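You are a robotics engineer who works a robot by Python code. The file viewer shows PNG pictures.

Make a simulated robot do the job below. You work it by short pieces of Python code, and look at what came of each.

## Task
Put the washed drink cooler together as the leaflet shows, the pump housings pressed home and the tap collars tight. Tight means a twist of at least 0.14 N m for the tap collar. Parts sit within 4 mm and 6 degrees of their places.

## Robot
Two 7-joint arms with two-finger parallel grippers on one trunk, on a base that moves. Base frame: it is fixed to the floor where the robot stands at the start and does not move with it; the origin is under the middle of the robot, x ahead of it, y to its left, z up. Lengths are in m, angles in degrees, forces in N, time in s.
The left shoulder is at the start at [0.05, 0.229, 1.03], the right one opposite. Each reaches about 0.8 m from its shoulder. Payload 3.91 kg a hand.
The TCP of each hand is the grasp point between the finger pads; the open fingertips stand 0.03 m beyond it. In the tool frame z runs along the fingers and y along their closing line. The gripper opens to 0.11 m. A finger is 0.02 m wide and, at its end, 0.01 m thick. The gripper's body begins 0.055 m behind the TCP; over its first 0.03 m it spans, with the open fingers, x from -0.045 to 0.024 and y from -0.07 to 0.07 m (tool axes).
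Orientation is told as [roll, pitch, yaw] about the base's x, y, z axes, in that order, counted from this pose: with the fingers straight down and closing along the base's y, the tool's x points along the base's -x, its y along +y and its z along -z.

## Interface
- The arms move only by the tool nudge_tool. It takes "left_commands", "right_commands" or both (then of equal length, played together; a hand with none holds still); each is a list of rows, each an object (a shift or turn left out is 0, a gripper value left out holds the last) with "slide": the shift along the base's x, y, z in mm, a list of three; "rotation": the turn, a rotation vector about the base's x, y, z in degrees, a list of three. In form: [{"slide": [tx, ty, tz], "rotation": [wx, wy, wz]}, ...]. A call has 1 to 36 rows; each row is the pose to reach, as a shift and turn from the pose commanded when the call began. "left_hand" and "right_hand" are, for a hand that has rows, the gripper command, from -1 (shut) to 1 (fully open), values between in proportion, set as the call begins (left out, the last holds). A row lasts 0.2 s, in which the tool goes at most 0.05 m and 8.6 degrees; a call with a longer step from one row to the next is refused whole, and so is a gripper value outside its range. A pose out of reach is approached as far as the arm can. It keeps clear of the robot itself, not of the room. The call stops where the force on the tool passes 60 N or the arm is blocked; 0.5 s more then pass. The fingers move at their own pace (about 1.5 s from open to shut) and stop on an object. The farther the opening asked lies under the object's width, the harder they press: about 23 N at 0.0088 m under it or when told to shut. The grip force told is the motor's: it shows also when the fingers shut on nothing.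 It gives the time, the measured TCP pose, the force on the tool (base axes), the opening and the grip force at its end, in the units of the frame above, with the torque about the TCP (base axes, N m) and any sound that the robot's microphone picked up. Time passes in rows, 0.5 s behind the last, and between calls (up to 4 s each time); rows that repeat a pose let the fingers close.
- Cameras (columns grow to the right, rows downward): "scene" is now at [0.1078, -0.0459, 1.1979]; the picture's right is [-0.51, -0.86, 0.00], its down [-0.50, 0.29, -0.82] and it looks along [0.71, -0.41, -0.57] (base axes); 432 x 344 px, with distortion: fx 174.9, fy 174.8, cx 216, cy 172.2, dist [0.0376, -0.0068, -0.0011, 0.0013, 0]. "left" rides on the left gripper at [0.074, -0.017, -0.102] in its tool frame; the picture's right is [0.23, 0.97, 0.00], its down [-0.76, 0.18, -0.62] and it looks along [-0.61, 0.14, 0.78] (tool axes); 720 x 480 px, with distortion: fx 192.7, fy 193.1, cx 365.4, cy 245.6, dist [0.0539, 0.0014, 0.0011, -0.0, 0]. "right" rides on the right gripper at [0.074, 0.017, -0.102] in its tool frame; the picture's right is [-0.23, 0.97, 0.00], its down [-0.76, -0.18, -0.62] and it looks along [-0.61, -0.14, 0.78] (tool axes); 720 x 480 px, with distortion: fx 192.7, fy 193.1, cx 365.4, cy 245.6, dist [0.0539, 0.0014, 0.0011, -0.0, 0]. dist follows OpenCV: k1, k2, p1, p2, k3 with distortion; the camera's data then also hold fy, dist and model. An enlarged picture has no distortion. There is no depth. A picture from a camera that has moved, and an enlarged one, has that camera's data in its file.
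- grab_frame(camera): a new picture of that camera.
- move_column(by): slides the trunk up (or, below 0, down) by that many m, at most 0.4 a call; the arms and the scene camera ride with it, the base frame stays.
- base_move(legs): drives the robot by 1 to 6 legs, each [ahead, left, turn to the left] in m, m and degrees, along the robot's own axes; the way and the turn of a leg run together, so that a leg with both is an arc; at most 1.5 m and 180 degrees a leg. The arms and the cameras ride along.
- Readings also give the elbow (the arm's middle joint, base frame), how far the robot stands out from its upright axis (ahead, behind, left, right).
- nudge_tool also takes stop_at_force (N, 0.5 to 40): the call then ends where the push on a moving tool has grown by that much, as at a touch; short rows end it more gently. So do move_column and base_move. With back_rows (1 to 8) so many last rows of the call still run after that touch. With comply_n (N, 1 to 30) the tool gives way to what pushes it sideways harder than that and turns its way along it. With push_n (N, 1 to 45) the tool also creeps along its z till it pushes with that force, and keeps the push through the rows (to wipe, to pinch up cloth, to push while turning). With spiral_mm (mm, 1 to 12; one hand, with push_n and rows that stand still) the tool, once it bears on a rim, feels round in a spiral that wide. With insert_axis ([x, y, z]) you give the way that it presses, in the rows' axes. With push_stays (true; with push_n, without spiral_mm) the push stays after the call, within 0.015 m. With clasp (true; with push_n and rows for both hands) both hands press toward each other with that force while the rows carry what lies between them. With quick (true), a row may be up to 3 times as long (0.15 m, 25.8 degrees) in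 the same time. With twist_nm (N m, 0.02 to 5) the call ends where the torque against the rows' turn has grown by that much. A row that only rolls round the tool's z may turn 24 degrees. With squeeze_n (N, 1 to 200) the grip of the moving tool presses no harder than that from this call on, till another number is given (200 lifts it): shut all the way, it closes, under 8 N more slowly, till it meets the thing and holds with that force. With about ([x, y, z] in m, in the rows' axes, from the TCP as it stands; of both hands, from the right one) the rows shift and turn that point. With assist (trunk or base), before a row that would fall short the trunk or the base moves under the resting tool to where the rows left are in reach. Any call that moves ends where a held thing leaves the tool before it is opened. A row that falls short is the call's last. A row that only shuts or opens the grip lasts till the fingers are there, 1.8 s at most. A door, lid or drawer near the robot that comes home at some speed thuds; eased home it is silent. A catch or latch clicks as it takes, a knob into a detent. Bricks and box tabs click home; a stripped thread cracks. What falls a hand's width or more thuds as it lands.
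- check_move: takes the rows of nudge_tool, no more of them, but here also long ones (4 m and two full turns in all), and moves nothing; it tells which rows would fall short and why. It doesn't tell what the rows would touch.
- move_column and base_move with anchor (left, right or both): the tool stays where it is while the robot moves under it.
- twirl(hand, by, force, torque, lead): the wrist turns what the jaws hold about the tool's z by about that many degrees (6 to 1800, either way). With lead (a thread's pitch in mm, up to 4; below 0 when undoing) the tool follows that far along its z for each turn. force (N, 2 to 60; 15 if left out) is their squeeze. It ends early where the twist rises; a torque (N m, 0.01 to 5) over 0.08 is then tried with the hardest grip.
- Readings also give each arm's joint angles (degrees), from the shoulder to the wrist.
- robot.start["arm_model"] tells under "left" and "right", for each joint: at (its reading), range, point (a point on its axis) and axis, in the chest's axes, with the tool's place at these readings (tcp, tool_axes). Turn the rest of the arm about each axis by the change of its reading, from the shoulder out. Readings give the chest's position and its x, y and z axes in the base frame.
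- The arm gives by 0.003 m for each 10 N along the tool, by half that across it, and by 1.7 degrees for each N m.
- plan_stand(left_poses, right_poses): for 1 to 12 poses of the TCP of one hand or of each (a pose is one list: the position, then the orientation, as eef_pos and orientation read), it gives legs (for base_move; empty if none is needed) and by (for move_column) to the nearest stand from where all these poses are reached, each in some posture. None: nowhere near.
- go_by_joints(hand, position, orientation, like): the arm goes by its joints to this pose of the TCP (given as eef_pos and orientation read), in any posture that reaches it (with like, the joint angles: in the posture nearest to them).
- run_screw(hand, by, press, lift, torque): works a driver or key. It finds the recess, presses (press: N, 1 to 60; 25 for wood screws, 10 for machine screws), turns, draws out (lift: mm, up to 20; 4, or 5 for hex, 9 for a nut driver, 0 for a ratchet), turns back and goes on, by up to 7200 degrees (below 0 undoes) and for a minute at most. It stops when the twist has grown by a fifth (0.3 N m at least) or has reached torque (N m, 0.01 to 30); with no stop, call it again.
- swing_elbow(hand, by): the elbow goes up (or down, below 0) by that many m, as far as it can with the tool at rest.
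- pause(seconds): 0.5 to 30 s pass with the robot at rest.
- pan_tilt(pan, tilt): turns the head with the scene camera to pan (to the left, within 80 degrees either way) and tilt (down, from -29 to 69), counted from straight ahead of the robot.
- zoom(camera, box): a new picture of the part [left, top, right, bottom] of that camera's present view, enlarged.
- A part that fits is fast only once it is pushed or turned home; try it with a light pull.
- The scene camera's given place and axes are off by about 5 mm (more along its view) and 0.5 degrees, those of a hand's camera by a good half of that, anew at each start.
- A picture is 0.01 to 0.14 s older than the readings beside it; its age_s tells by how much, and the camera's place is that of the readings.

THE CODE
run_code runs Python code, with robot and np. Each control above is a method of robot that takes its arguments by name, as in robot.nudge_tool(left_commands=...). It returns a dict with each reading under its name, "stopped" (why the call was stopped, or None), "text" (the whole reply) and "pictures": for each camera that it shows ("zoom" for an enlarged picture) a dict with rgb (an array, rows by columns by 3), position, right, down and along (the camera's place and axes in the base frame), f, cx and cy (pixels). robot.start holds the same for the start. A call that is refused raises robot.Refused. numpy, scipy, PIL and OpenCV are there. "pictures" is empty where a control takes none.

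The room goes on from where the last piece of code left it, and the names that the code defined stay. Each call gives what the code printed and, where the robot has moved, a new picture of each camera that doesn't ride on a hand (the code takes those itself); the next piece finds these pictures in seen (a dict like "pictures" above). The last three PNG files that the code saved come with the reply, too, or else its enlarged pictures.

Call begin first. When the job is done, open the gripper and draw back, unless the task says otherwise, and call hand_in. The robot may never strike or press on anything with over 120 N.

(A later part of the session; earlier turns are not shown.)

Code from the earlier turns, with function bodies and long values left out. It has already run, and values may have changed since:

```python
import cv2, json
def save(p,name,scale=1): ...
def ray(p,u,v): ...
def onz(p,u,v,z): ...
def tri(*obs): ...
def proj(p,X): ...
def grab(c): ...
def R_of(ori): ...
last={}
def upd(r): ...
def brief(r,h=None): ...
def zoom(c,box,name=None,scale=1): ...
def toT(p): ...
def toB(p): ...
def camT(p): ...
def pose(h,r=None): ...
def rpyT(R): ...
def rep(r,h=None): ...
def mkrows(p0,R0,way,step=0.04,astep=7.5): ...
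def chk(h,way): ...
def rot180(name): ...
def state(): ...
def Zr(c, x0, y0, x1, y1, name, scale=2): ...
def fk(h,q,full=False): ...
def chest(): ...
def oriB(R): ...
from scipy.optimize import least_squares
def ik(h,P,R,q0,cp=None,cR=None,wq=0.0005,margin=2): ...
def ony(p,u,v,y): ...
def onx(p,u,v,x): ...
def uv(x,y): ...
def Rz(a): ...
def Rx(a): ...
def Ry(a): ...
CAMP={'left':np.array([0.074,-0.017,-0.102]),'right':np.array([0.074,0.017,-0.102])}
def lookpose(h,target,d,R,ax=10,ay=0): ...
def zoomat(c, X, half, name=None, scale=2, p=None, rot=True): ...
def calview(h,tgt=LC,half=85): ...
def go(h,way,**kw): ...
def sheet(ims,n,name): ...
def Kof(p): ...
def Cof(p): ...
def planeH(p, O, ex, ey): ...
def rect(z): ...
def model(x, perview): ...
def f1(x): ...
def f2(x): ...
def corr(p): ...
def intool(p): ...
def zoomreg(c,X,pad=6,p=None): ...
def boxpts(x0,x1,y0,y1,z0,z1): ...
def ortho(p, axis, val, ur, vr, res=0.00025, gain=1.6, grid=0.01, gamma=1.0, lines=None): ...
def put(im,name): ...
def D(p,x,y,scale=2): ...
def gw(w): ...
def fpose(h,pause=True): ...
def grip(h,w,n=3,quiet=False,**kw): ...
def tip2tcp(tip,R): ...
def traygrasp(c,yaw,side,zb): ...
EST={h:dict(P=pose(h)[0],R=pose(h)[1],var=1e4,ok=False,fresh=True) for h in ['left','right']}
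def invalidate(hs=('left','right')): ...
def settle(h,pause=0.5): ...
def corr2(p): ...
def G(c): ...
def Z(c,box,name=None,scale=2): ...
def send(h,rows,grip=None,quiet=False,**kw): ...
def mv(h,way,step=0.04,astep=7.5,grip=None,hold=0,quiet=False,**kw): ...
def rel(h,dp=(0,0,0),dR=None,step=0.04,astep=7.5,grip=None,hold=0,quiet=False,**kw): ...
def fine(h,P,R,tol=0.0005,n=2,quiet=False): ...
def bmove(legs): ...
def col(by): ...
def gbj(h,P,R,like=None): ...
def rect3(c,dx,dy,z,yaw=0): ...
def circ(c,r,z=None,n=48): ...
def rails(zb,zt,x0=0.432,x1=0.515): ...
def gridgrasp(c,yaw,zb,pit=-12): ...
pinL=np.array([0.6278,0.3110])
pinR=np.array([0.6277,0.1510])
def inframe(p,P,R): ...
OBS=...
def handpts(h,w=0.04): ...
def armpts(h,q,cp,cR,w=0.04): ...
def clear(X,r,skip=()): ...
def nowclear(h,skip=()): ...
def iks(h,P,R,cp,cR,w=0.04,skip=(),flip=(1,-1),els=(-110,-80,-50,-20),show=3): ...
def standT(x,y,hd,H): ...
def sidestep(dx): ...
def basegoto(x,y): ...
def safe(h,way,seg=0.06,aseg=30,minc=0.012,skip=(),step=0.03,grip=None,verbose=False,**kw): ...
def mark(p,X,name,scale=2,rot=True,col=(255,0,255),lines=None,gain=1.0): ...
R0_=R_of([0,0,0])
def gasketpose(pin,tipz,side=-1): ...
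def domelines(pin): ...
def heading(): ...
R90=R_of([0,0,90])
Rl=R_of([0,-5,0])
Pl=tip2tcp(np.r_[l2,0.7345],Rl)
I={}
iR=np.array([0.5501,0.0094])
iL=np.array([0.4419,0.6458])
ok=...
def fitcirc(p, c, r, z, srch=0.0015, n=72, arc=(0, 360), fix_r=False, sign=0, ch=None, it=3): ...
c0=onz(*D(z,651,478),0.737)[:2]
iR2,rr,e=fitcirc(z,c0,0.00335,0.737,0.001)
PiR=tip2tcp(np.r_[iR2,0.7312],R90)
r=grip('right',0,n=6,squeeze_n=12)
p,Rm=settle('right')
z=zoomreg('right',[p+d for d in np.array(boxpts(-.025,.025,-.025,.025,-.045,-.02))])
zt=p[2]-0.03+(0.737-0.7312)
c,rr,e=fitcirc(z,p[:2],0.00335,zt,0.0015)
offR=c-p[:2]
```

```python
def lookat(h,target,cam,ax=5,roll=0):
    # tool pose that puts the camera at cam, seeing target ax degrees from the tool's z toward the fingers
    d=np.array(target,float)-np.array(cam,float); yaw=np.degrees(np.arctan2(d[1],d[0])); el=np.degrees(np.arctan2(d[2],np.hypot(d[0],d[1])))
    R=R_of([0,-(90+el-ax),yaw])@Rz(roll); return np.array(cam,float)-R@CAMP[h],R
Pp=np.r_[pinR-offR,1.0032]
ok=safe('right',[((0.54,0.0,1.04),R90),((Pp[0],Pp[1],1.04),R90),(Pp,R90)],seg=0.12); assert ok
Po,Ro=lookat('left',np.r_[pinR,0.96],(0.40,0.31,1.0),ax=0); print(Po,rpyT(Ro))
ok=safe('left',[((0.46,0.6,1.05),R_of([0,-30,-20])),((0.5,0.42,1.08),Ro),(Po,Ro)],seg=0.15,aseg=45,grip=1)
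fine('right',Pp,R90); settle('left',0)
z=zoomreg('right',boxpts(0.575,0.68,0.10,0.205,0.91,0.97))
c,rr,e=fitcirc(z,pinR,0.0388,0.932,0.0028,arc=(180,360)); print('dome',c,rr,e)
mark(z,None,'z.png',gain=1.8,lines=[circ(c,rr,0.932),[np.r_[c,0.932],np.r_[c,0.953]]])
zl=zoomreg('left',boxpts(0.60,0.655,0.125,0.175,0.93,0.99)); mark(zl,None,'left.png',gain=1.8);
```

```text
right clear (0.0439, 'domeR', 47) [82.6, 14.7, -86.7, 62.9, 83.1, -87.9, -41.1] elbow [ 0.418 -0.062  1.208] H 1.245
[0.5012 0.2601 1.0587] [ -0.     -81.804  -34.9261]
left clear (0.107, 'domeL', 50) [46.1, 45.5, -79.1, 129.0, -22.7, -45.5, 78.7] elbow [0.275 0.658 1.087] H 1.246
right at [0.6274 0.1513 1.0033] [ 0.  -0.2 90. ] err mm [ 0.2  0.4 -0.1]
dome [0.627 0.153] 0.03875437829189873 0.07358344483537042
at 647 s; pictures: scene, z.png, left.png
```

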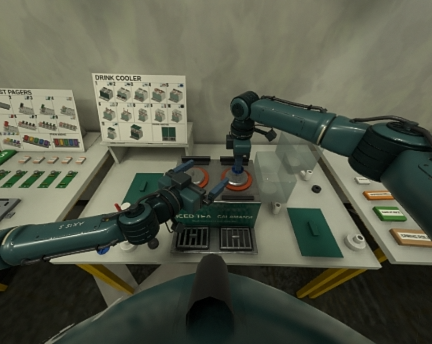

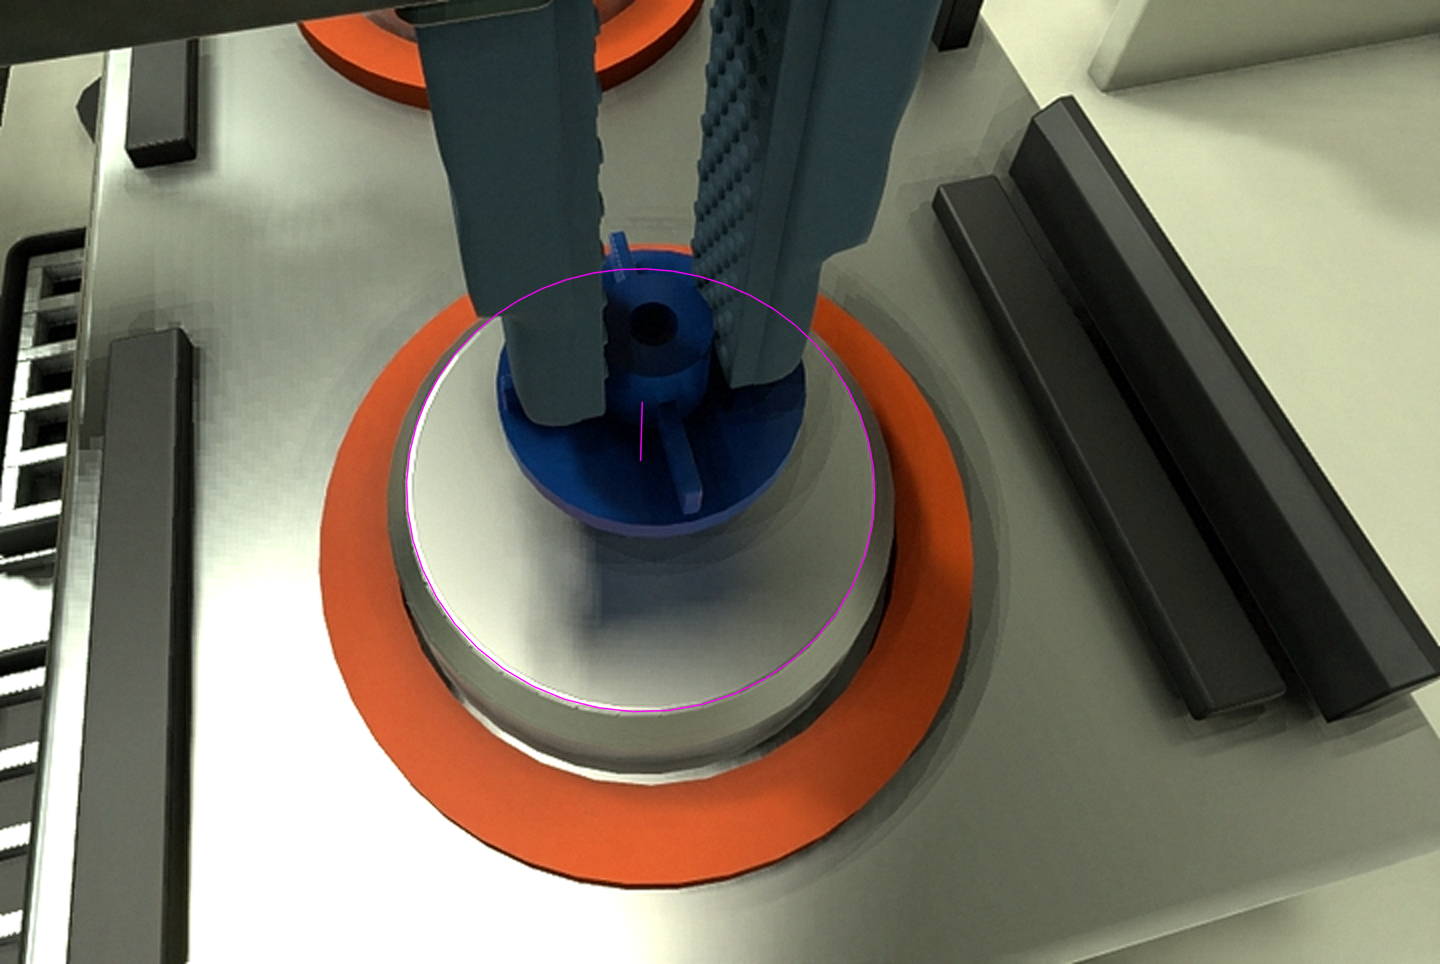

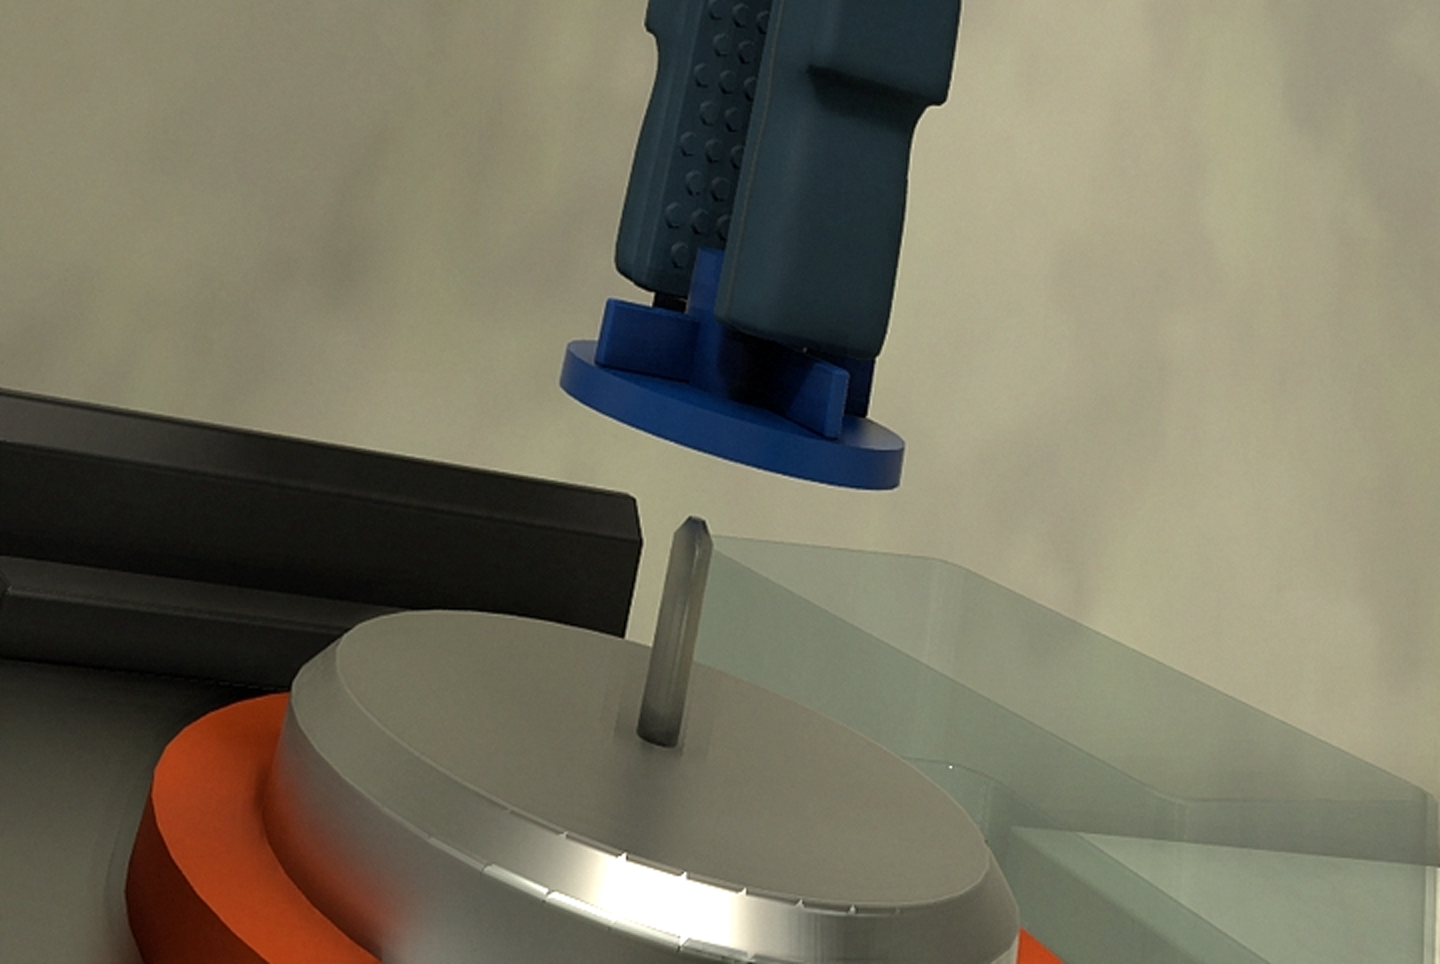

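```python
def side(p,c,hw,zr,res=0.0001,gain=1.8,lines=None,grid=0.005):
    # rectify onto the upright plane through c that faces the camera; columns = offset to the camera's left (mm)
    d=np.r_[np.array(c[:2])-p['position'][:2],0]; a=np.degrees(np.arctan2(d[1],d[0]))
    q=inframe(p,np.r_[c[:2],0],Rz(a)); print('view heading',round(a,1),'left dir',(Rz(a)@np.array([0,1,0]))[:2].round(2))
    return ortho(q,'x',0,(-hw,hw),zr,res=res,gain=gain,grid=grid,lines=lines)
rel('right',(-0.0003,0.0029,-0.006),step=0.003,hold=1,quiet=True); settle('right')
zl=zoomreg('left',boxpts(0.60,0.655,0.125,0.175,0.93,0.99))
zs_=zoomreg('scene',boxpts(0.60,0.655,0.125,0.175,0.93,0.99))
put(np.hstack([side(zl,pinR,0.03,(0.925,0.985)),side(zs_,pinR,0.03,(0.925,0.985))]),'o.png')
```

```text
view heading -34.9 left dir [0.57 0.82]
view heading -8.7 left dir [0.15 0.99]
at 648 s; pictures: scene, o.png
```

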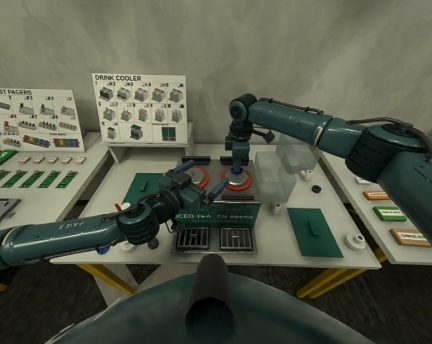

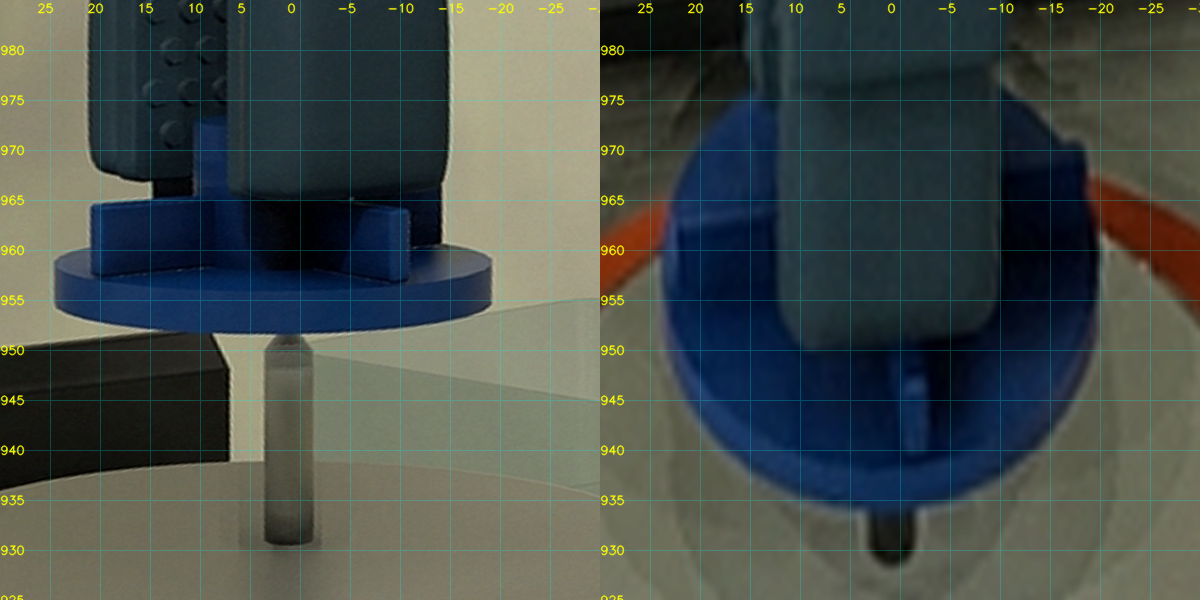

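```python
def imp_err(h,pin,arc):
    p,Rm=settle(h)
    z=zoomreg(h,[np.r_[pin,0]+d for d in np.array(boxpts(-.05,.05,-.05,.05,0.91,0.97))])
    c,rr,e=fitcirc(z,pin,0.0388,0.932,0.0028,arc=arc)
    zt=p[2]-0.03+(0.737-0.7312)
    b,rb,eb=fitcirc(z,p[:2],0.00335,zt,0.0015)
    print('dome',c,round(rr,4),round(e,2),'bore',b,round(rb,4),round(eb,2),'tcp',p,'move mm',((c-b)*1000).round(2)); return c-b,z
d,z=imp_err('right',pinR+[-0.0007,0.002],(180,360))
print(last['right_eef_pos'],pose('right')[0])
```

```text
dome [0.6261 0.1529] 0.0387 0.09 bore [0.6276 0.1538] 0.0033 0.09 tcp [0.6275 0.1544 0.9971] move mm [-1.43 -0.87]
[0.5315, -0.3698, 0.9966] [0.629  0.1538 0.9966]
at 649 s; pictures: scene, 1127_zoom.png
```

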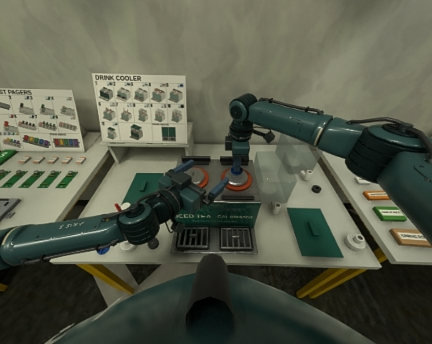

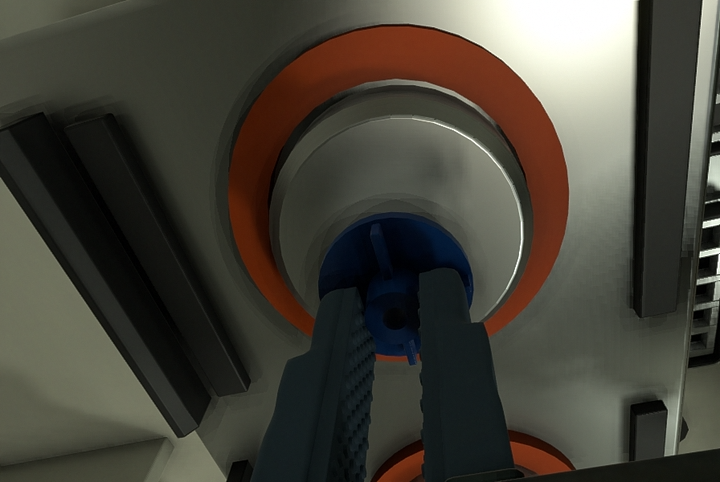

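```python
for k in range(3):
    if np.linalg.norm(d)<0.0005: break
    rel('right',np.r_[d,0],hold=1,quiet=True); d,z=imp_err('right',pinR+[-0.0007,0.002],(180,360))
r=rel('right',(0,0,-0.026),step=0.002,stop_at_force=3)
p,_=settle('right'); print('impeller bottom z',p[2]-0.03-0.0112)
zl=zoomreg('left',boxpts(0.60,0.655,0.125,0.175,0.93,0.99)); mark(zl,None,'left.png',gain=1.8);
```

```text
dome [0.6264 0.1525] 0.0387 0.08 bore [0.6267 0.1531] 0.0031 0.09 tcp [0.6266 0.1536 0.997 ] move mm [-0.34 -0.6 ]
dome [0.6264 0.152 ] 0.0387 0.11 bore [0.6268 0.1526] 0.0032 0.07 tcp [0.6266 0.1532 0.997 ] move mm [-0.43 -0.63]
dome [0.6268 0.1526] 0.0387 0.08 bore [0.6262 0.1518] 0.0032 0.07 tcp [0.6262 0.1523 0.997 ] move mm [0.6  0.79]
right T [0.6269 0.1544 0.9827] rpy [ 0.1 -0.1 90.1] F [ 0.5 -0.5 -0.4] M [ 0.02 -0.03  0.01] w 0.0152 g 11.0
STOPPED stopped in row 9 (right hand): the force on the tool changed by as much as was asked; the commanded pose now lies on the row's line, as far along as the tool got
   right joints allow a turn about the tool's z of: [210.0, -130.0] | stops so far: 1 | stopped in row 9 (right hand): the force on the tool changed by as much as was asked; the commanded pose now lies on the row's line, as far along as the tool got
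impeller bottom z 0.9425975522001412
at 655 s; pictures: scene, left.png
```

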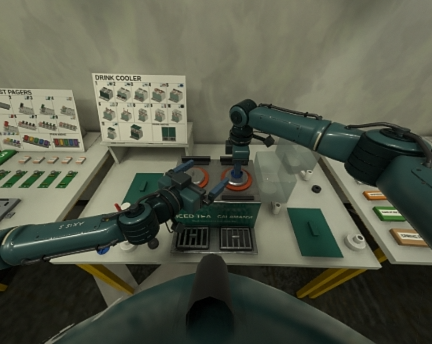

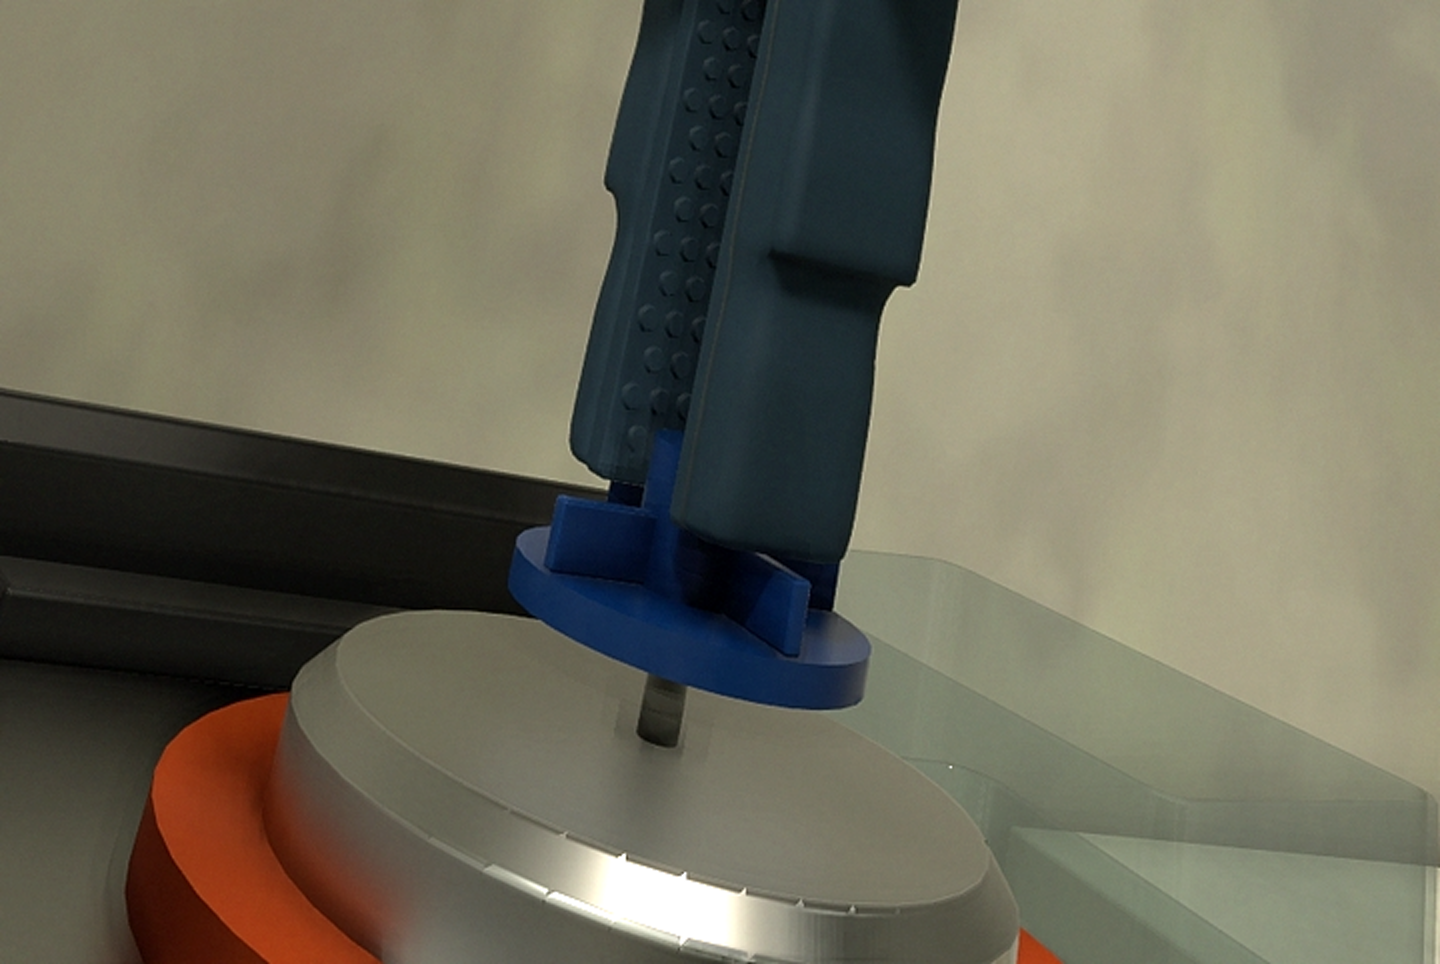

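```python
r=rel('right',(0.0003,0.0004,-0.012),step=0.001,stop_at_force=4)
p,_=settle('right'); print('impeller bottom z',p[2]-0.03-0.0112)
zl=zoomreg('left',boxpts(0.60,0.655,0.125,0.175,0.93,0.99)); put(side(zl,pinR,0.03,(0.925,0.985)),'o.png')
```

```text
right T [0.6278 0.1534 0.9748] rpy [ 0.1 -0.1 90.1] F [-1.7 -0.2  2.1] M [ 0.   -0.01 -0.02] w 0.0152 g 10.9
   right joints allow a turn about the tool's z of: [210.0, -130.0] | stops so far: 1
impeller bottom z 0.9316529660351801
view heading -34.9 left dir [0.57 0.82]
at 658 s; pictures: scene, o.png
```

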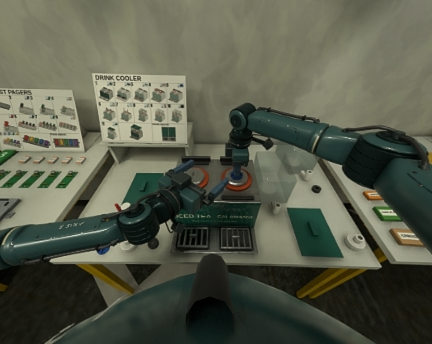

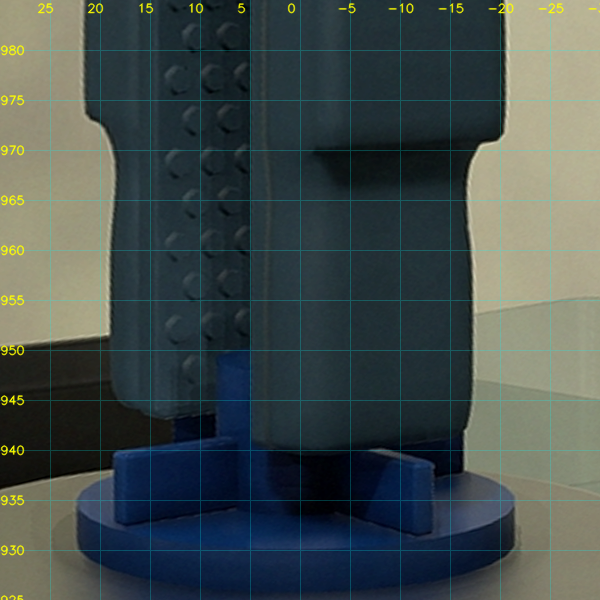

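```python
grip('right',0.03,n=3,quiet=True,squeeze_n=200); rel('right',(0,0,0.04),step=0.01,quiet=True); settle('right')
zl=zoomreg('left',boxpts(0.60,0.655,0.125,0.175,0.93,0.99)); put(side(zl,pinR,0.03,(0.925,0.985)),'o.png')
RiL=R_of([0,0,8.5]); PiL=tip2tcp(np.r_[iL,0.7312],RiL)
ok=safe('left',[((0.48,0.42,1.1),R_of([0,-50,-20])),((0.45,0.63,1.0),RiL),(PiL+[0,0,0.07],RiL),(PiL+[0,0,0.02],RiL)],seg=0.15,aseg=45,grip=gw(0.032)); assert ok
Po,Ro=lookat('right',np.r_[pinL,0.96],(0.40,0.15,1.0),ax=0)
safe('right',[((0.58,0.08,1.08),R_of([0,-20,60])),((0.52,0.15,1.09),Ro),(Po,Ro)],seg=0.15,aseg=45,grip=1)
fine('left',PiL+[0,0,0.02],RiL)
z=zoomreg('left',boxpts(0.41,0.47,0.61,0.68,0.72,0.76))
iL2,rr,e=fitcirc(z,iL,0.00335,0.737,0.002); print(iL2,rr,e)
mark(z,None,'z.png',gain=1.8,lines=[circ(iL2,0.008,0.737),circ(iL2,0.00335,0.737),circ(iL2,0.022,0.7235)]);
```

```text
view heading -34.9 left dir [0.57 0.82]
left clear (0.0285, 'housL', 47) [51.6, 65.7, -91.2, 85.4, 75.0, -53.0, 32.7] elbow [0.218 0.728 1.155] H 1.245
right clear (0.1074, 'domeR', 47) [23.9, 36.4, -56.7, 128.0, -15.6, -41.6, 54.6] elbow [ 0.231 -0.179  1.018] H 1.253
left at [0.4421 0.6455 0.7811] [-0.1 -0.   8.6] err mm [-0.2  0.3  0.1]
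[0.4417 0.6473] 0.003376671549996534 0.03168158647121638
at 677 s; pictures: scene, o.png, z.png
```

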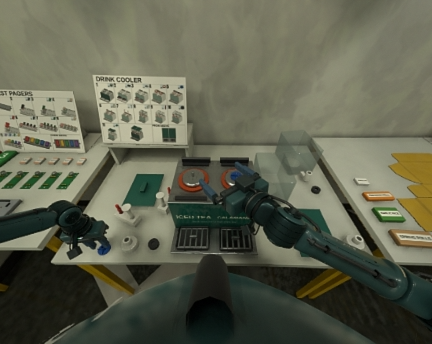

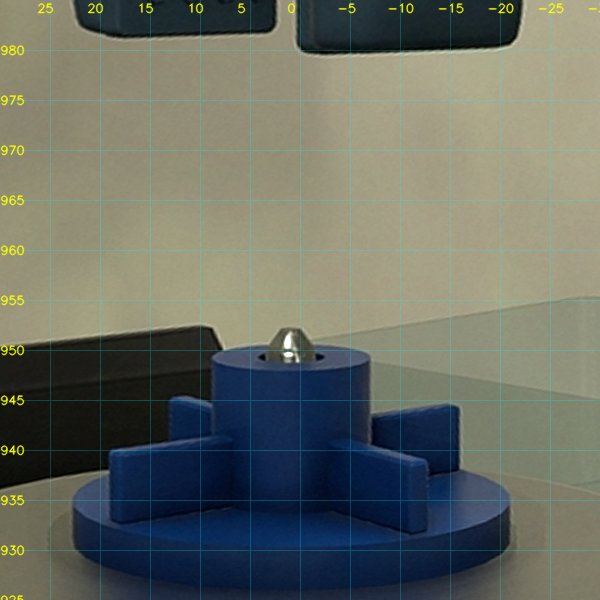

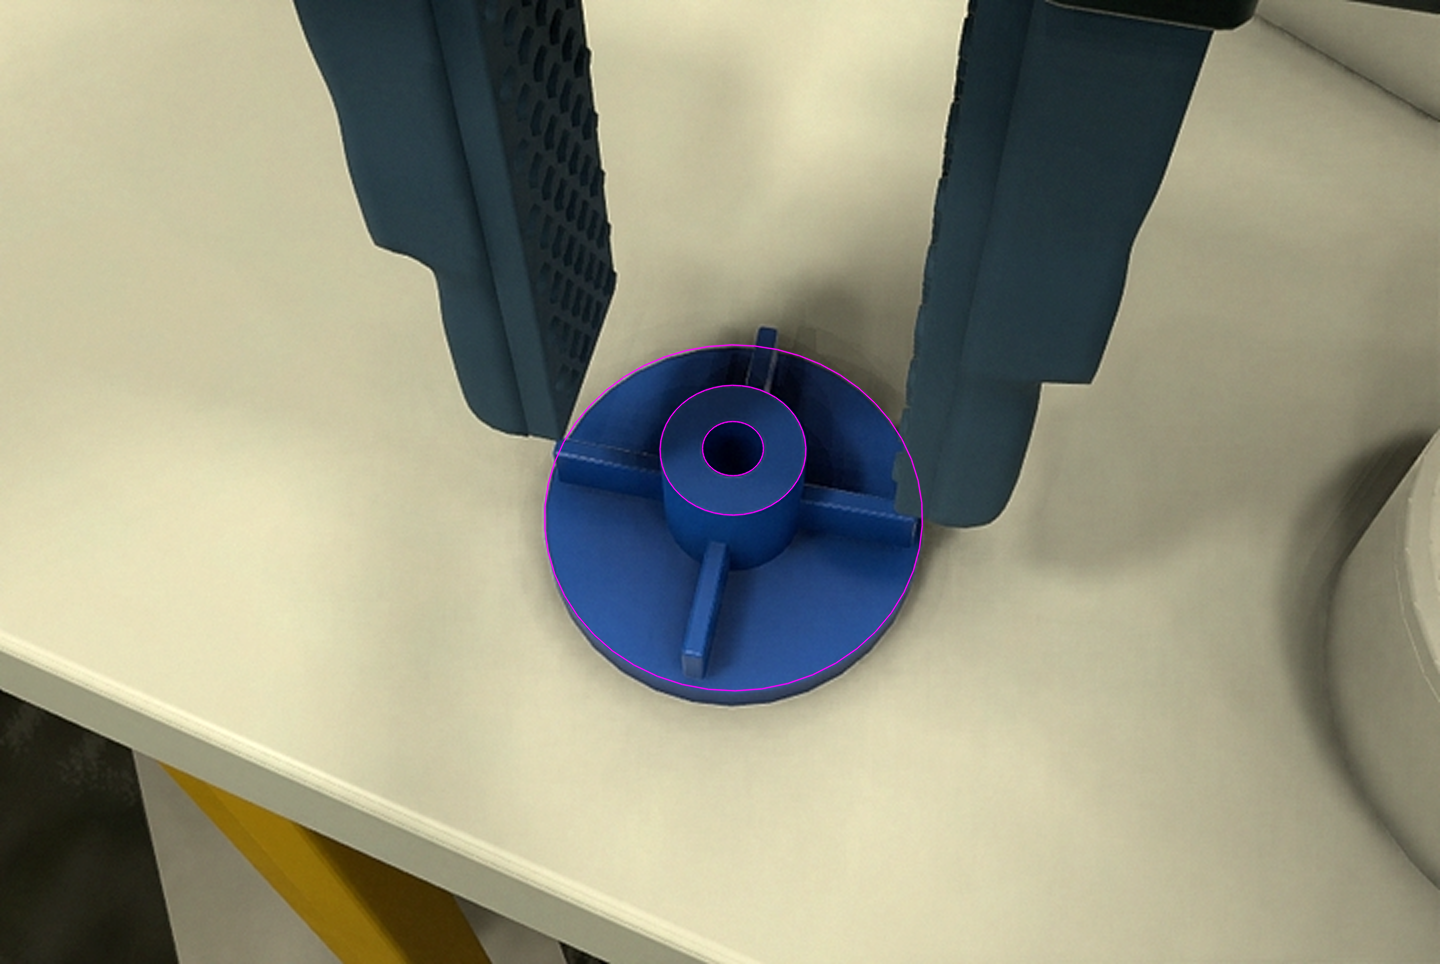

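```python
PiL=tip2tcp(np.r_[iL2,0.7312],RiL)
mv('left',(PiL+[0,0,0.015],RiL),step=0.005,quiet=True)
r=mv('left',(PiL,RiL),step=0.004,stop_at_force=3); fine('left',PiL,RiL,n=1)
r=grip('left',0,n=6,squeeze_n=12)
assert 0.013<r['left_gripper_width']<0.018
rel('left',(0,0,0.03),step=0.008,quiet=True)
Rm90=R_of([0,0,-90]); Pp=np.r_[pinL,1.000]
ok=safe('left',[((0.44,0.647,1.04),RiL),((0.6,0.5,1.05),Rm90),((Pp[0],Pp[1],1.04),Rm90),(Pp,Rm90)],seg=0.15,aseg=50); assert ok
fine('left',Pp,Rm90); settle('right',0)
d,z=imp_err('left',pinL,(0,180)); mark(z,None,'z.png',gain=1.8)
zl=zoomreg('right',boxpts(0.60,0.655,0.285,0.335,0.93,0.99)); put(side(zl,pinL,0.03,(0.925,0.985)),'o.png')
```

```text
left T [0.4401 0.6487 0.7623] rpy [-0.1  0.   8.6] F [ 1.3 -0.2 -0.3] M [-0.03 -0.03  0.01] w 0.0321 g 0.0
   left joints allow a turn about the tool's z of: [200.0, -140.0] | stops so far: 1
left at [0.442  0.6473 0.7617] [-0.1  0.   8.6] err mm [-0.3 -0.  -0.5]
left T [0.4427 0.6478 0.7621] rpy [-0.1  0.   8.6] F [-0.5 -0.3 -0.2] M [ 0.02 -0.05  0.02] w 0.0154 g 9.9
   left joints allow a turn about the tool's z of: [200.0, -140.0] | stops so far: 1
left clear (0.038, 'domeL', 47) [78.4, 15.0, -81.8, 62.8, 77.6, -89.2, -44.0] elbow [0.406 0.512 1.194] H 1.254
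left at [0.6276 0.3109 1.0002] [  0.3   0.4 -89.8] err mm [ 0.2  0.1 -0.2]
dome [0.6281 0.3135] 0.0387 0.07 bore [0.6277 0.3118] 0.0033 0.06 tcp [0.6276 0.3109 1.0002] move mm [0.41 1.71]
view heading 34.3 left dir [-0.56  0.83]
at 697 s; pictures: scene, z.png, o.png
```

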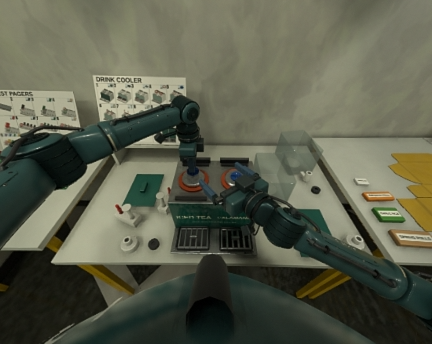

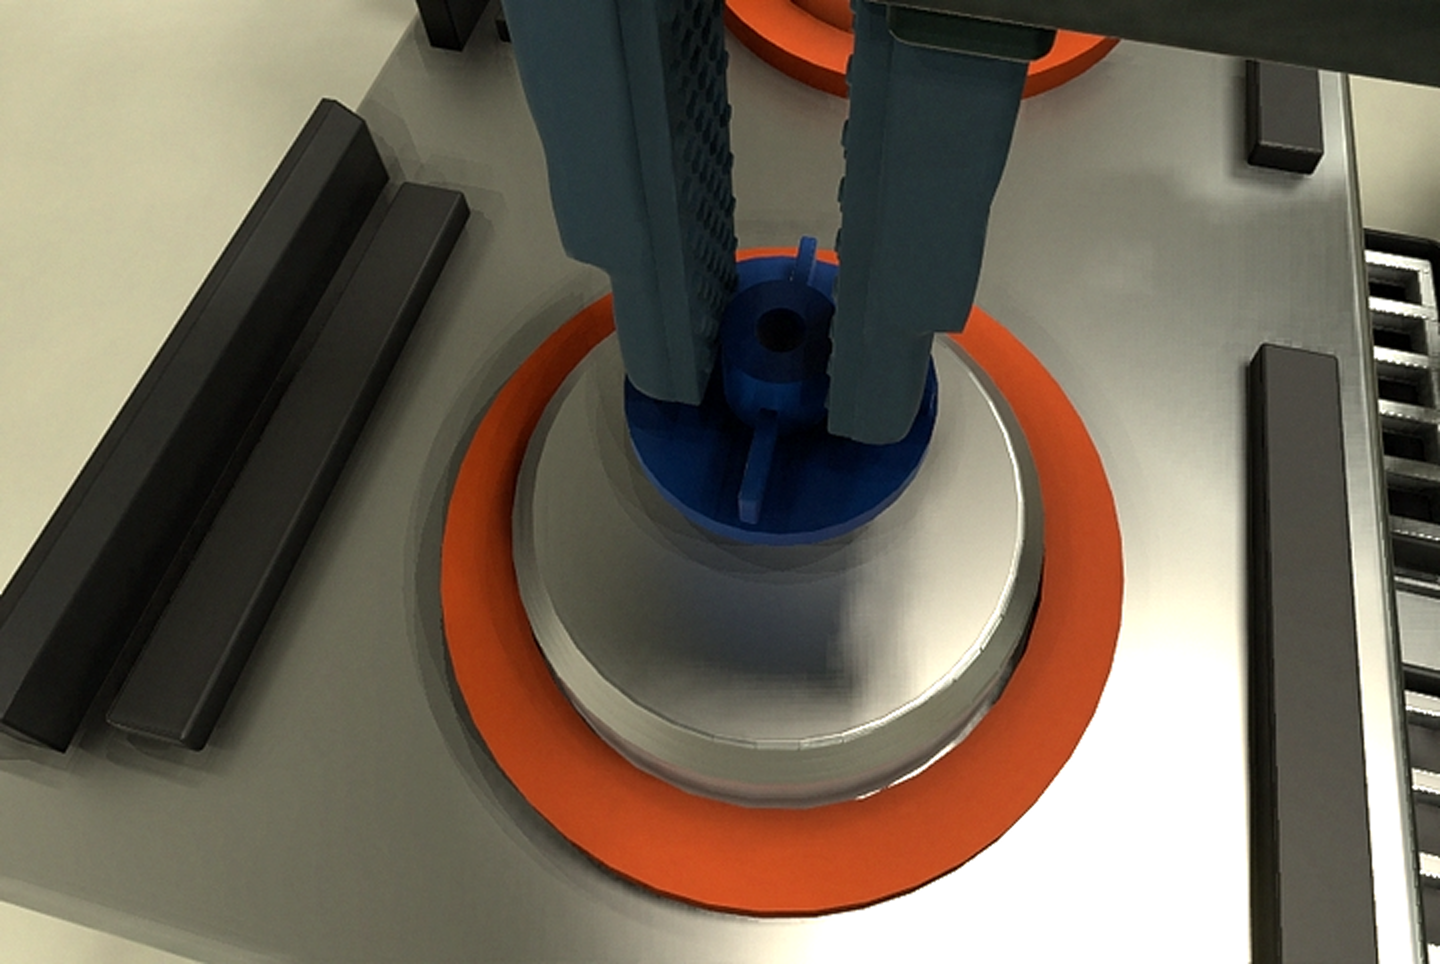

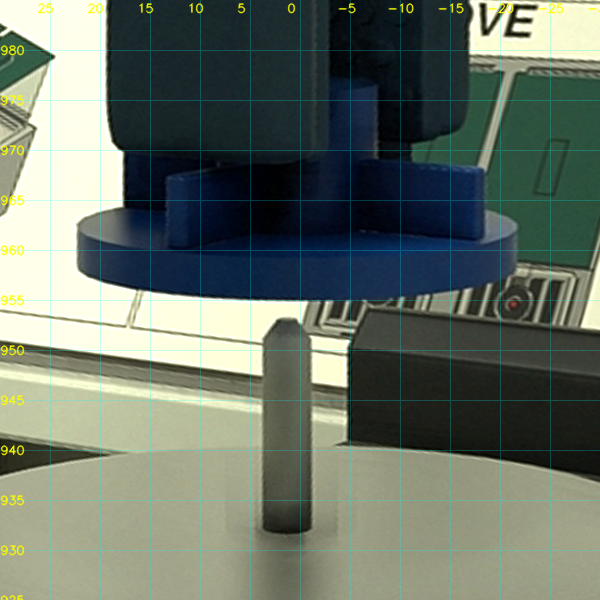

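```python
rel('left',np.r_[d,-0.003],hold=1,quiet=True); d,z=imp_err('left',pinL+[0,0.002],(0,180))
if np.linalg.norm(d)>0.0006:
    rel('left',np.r_[d*0.7,0],hold=1,quiet=True); d,z=imp_err('left',pinL+[0,0.002],(0,180))
zb=EST['left']['P'][2]-0.03-0.0117
r=rel('left',(d[0]*0.5,d[1]*0.5,0.931-zb),step=0.001,stop_at_force=4)
p,_=settle('left'); print('impeller bottom z',p[2]-0.03-0.0117)
zl=zoomreg('right',boxpts(0.60,0.655,0.285,0.335,0.93,0.99)); put(side(zl,pinL,0.03,(0.925,0.985)),'o.png')
```

```text
dome [0.6277 0.3139] 0.0388 0.08 bore [0.6283 0.3134] 0.0033 0.07 tcp [0.6282 0.3125 0.9975] move mm [-0.59  0.53]
dome [0.6274 0.3132] 0.0389 0.08 bore [0.6279 0.314 ] 0.0033 0.09 tcp [0.6278 0.3131 0.9979] move mm [-0.54 -0.73]
left T [0.6273 0.3132 0.9747] rpy [  0.4   0.3 -89.7] F [0.6 0.4 1.2] M [-0.01  0.02 -0.01] w 0.0154 g 11.0
   left joints allow a turn about the tool's z of: [120.0, -220.0] | stops so far: 1
impeller bottom z 0.9318423677735252
view heading 34.3 left dir [-0.56  0.83]
at 706 s; pictures: scene, o.png
```

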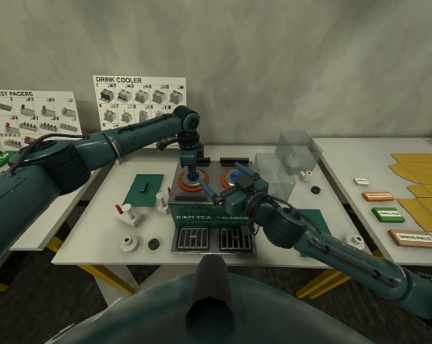

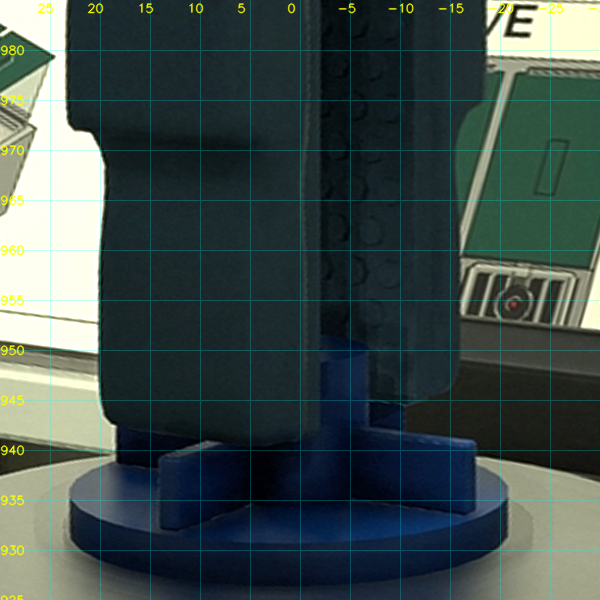

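```python
grip('left',0.03,n=3,quiet=True,squeeze_n=200); rel('left',(0,0,0.05),step=0.01,quiet=True); settle('left')
zl=zoomreg('right',boxpts(0.60,0.655,0.285,0.335,0.93,0.99)); put(side(zl,pinL,0.03,(0.925,0.985)),'o.png')
hs=np.array([0.456,0.554]); Rh=R0_
Ph=tip2tcp(np.r_[hs,0.7475],Rh)
ok=safe('left',[((0.6,0.5,1.05),Rm90),((0.45,0.555,1.0),Rh),(Ph+[0,0,0.1],Rh),(Ph+[0,0,0.03],Rh)],seg=0.15,aseg=50,grip=gw(0.045),skip=('housL',)); assert ok
fine('left',Ph+[0,0,0.03],Rh)
z=zoomreg('left',boxpts(0.42,0.49,0.52,0.59,0.72,0.79))
hs2,rr,e=fitcirc(z,hs,0.0083,0.769,0.002); print(hs2,rr,e)
mark(z,None,'z.png',gain=1.5,lines=[circ(hs2,0.013,0.769),circ(hs2,0.0083,0.769),circ(hs2,0.030,0.72),circ(hs2,0.013,0.745)]);
```

```text
view heading 34.3 left dir [-0.56  0.83]
left clear (0.0419, 'tubeA', 12) [51.4, 58.8, -86.9, 93.8, 66.5, -62.0, 39.3] elbow [0.245 0.706 1.143] H 1.252
left at [0.4559 0.5538 0.8072] [-0.2 -0.  -0.2] err mm [0.1 0.2 0.3]
[0.4564 0.5543] 0.010017854467424411 0.251759183730975
at 720 s; pictures: scene, o.png, z.png
```

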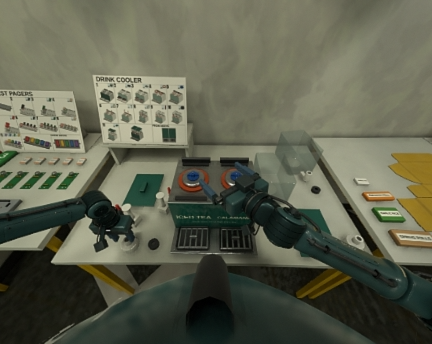

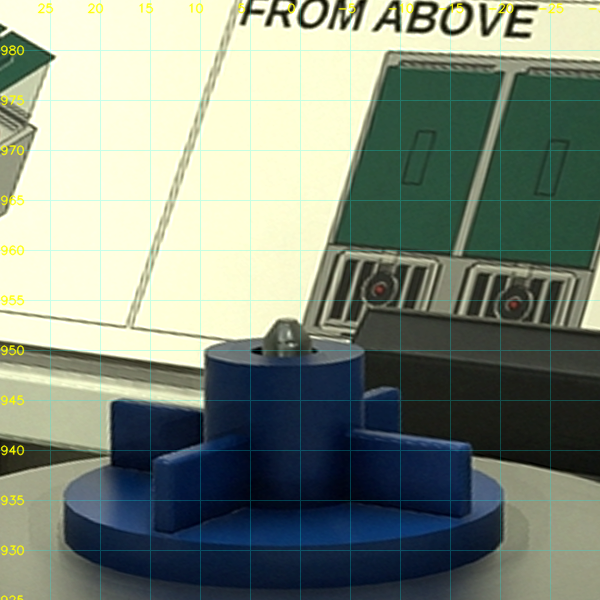

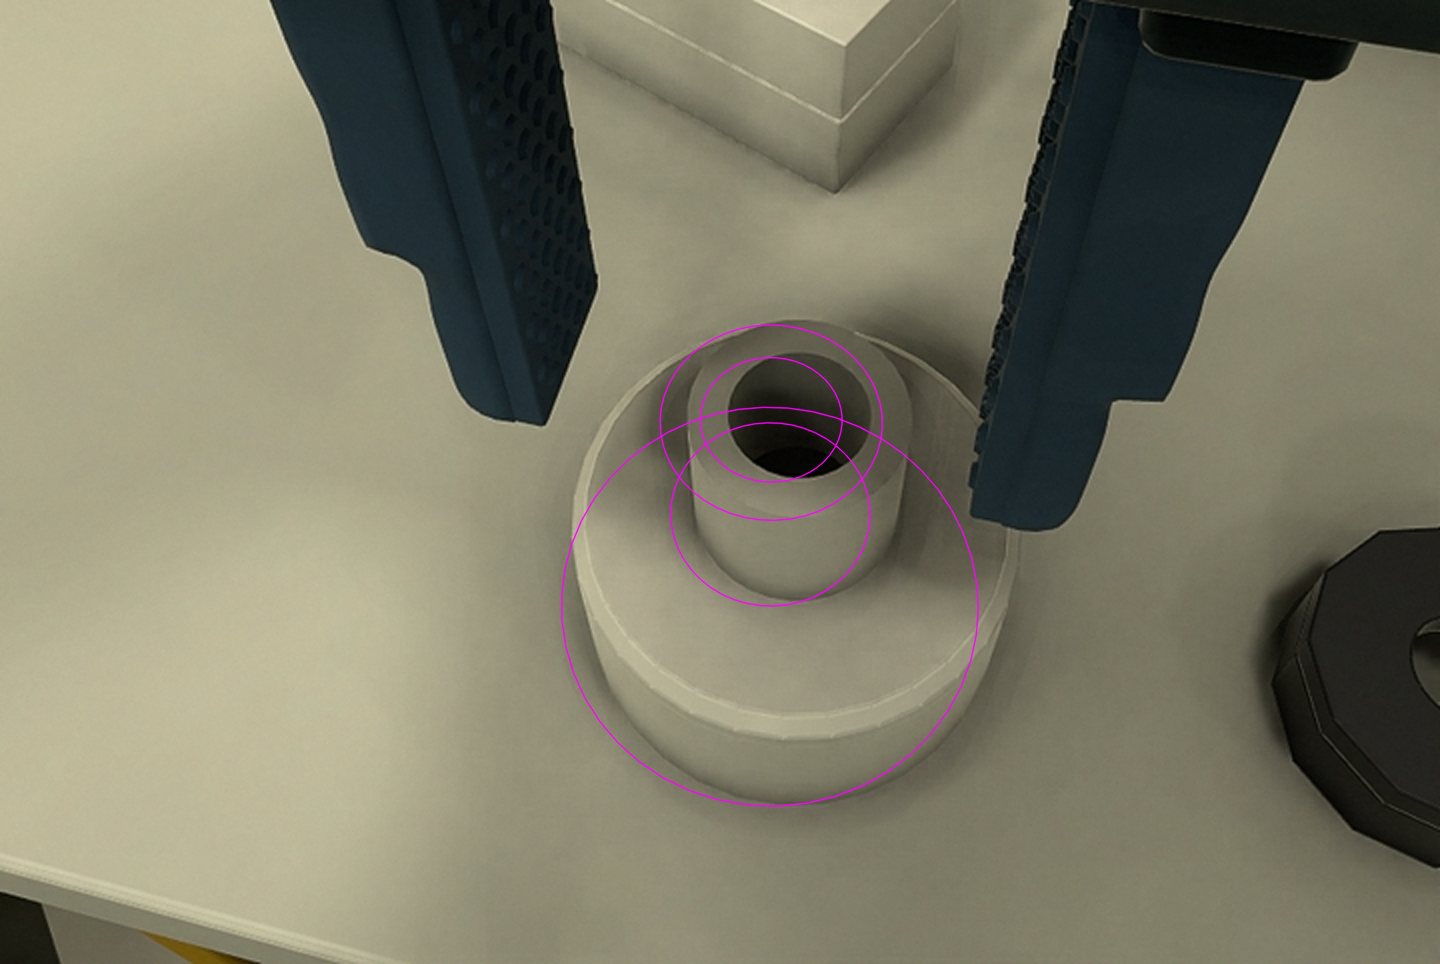

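```python
c0=onz(*D(z,800,415),0.769)[:2]; hs2,rr,e=fitcirc(z,c0,0.0083,0.769,0.001); print(hs2,rr,e)
Ph=tip2tcp(np.r_[hs2,0.7465],Rh)
mv('left',(Ph+[0,0,0.025],Rh),step=0.005,quiet=True)
r=mv('left',(Ph,Rh),step=0.004,stop_at_force=3); fine('left',Ph,Rh,n=1)
r=grip('left',0,n=6)
assert 0.022<r['left_gripper_width']<0.028
hzL=EST['left']['P'][2]-0.72; print('TCP above housing bottom',hzL)
OBS.pop('housL')
rel('left',(0,0,0.03),step=0.008,quiet=True)
ok=safe('left',[((0.45,0.555,1.06),Rh),((0.62,0.45,1.1),Rm90),((0.64,0.34,1.14),Rm90)],seg=0.15,aseg=50); assert ok
p,_=settle('left'); settle('right',0)
zl=zoomreg('right',[p+d for d in np.array(boxpts(-.035,.035,-.035,.035,-.06,0))]); mark(zl,None,'z.png',gain=2.2);
```

```text
[0.4578 0.5512] 0.008387063984266498 0.02782645159746601
left T [0.4572 0.5527 0.7794] rpy [-0.1 -0.1 -0.2] F [0.4 1.7 0. ] M [ 0.01 -0.01 -0.01] w 0.0451 g 0.1
STOPPED stopped in row 7 (left hand): the force on the tool changed by as much as was asked; the commanded pose now lies on the row's line, as far along as the tool got
   left joints allow a turn about the tool's z of: [210.0, -140.0] | stops so far: 1 | stopped in row 7 (left hand): the force on the tool changed by as much as was asked; the commanded pose now lies on the row's line, as far along as the tool got
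left at [0.4591 0.5518 0.7791] [-0.  0.  0.] err mm [-1.4 -0.6 -2.6]
left T [0.459  0.5495 0.7793] rpy [ 0.  -0.1 -0.1] F [ 0.3 -0.5  7.7] M [-0.12  0.09  0.01] w 0.0244 g 23.1
   left joints allow a turn about the tool's z of: [220.0, -140.0] | stops so far: 1
TCP above housing bottom 0.059118000096327394
left clear (0.1743, 'domeL', 47) [89.9, 16.4, -74.5, 60.7, 82.1, -103.2, -47.3] elbow [0.408 0.524 1.26 ] H 1.253
at 736 s; pictures: scene, z.png
```

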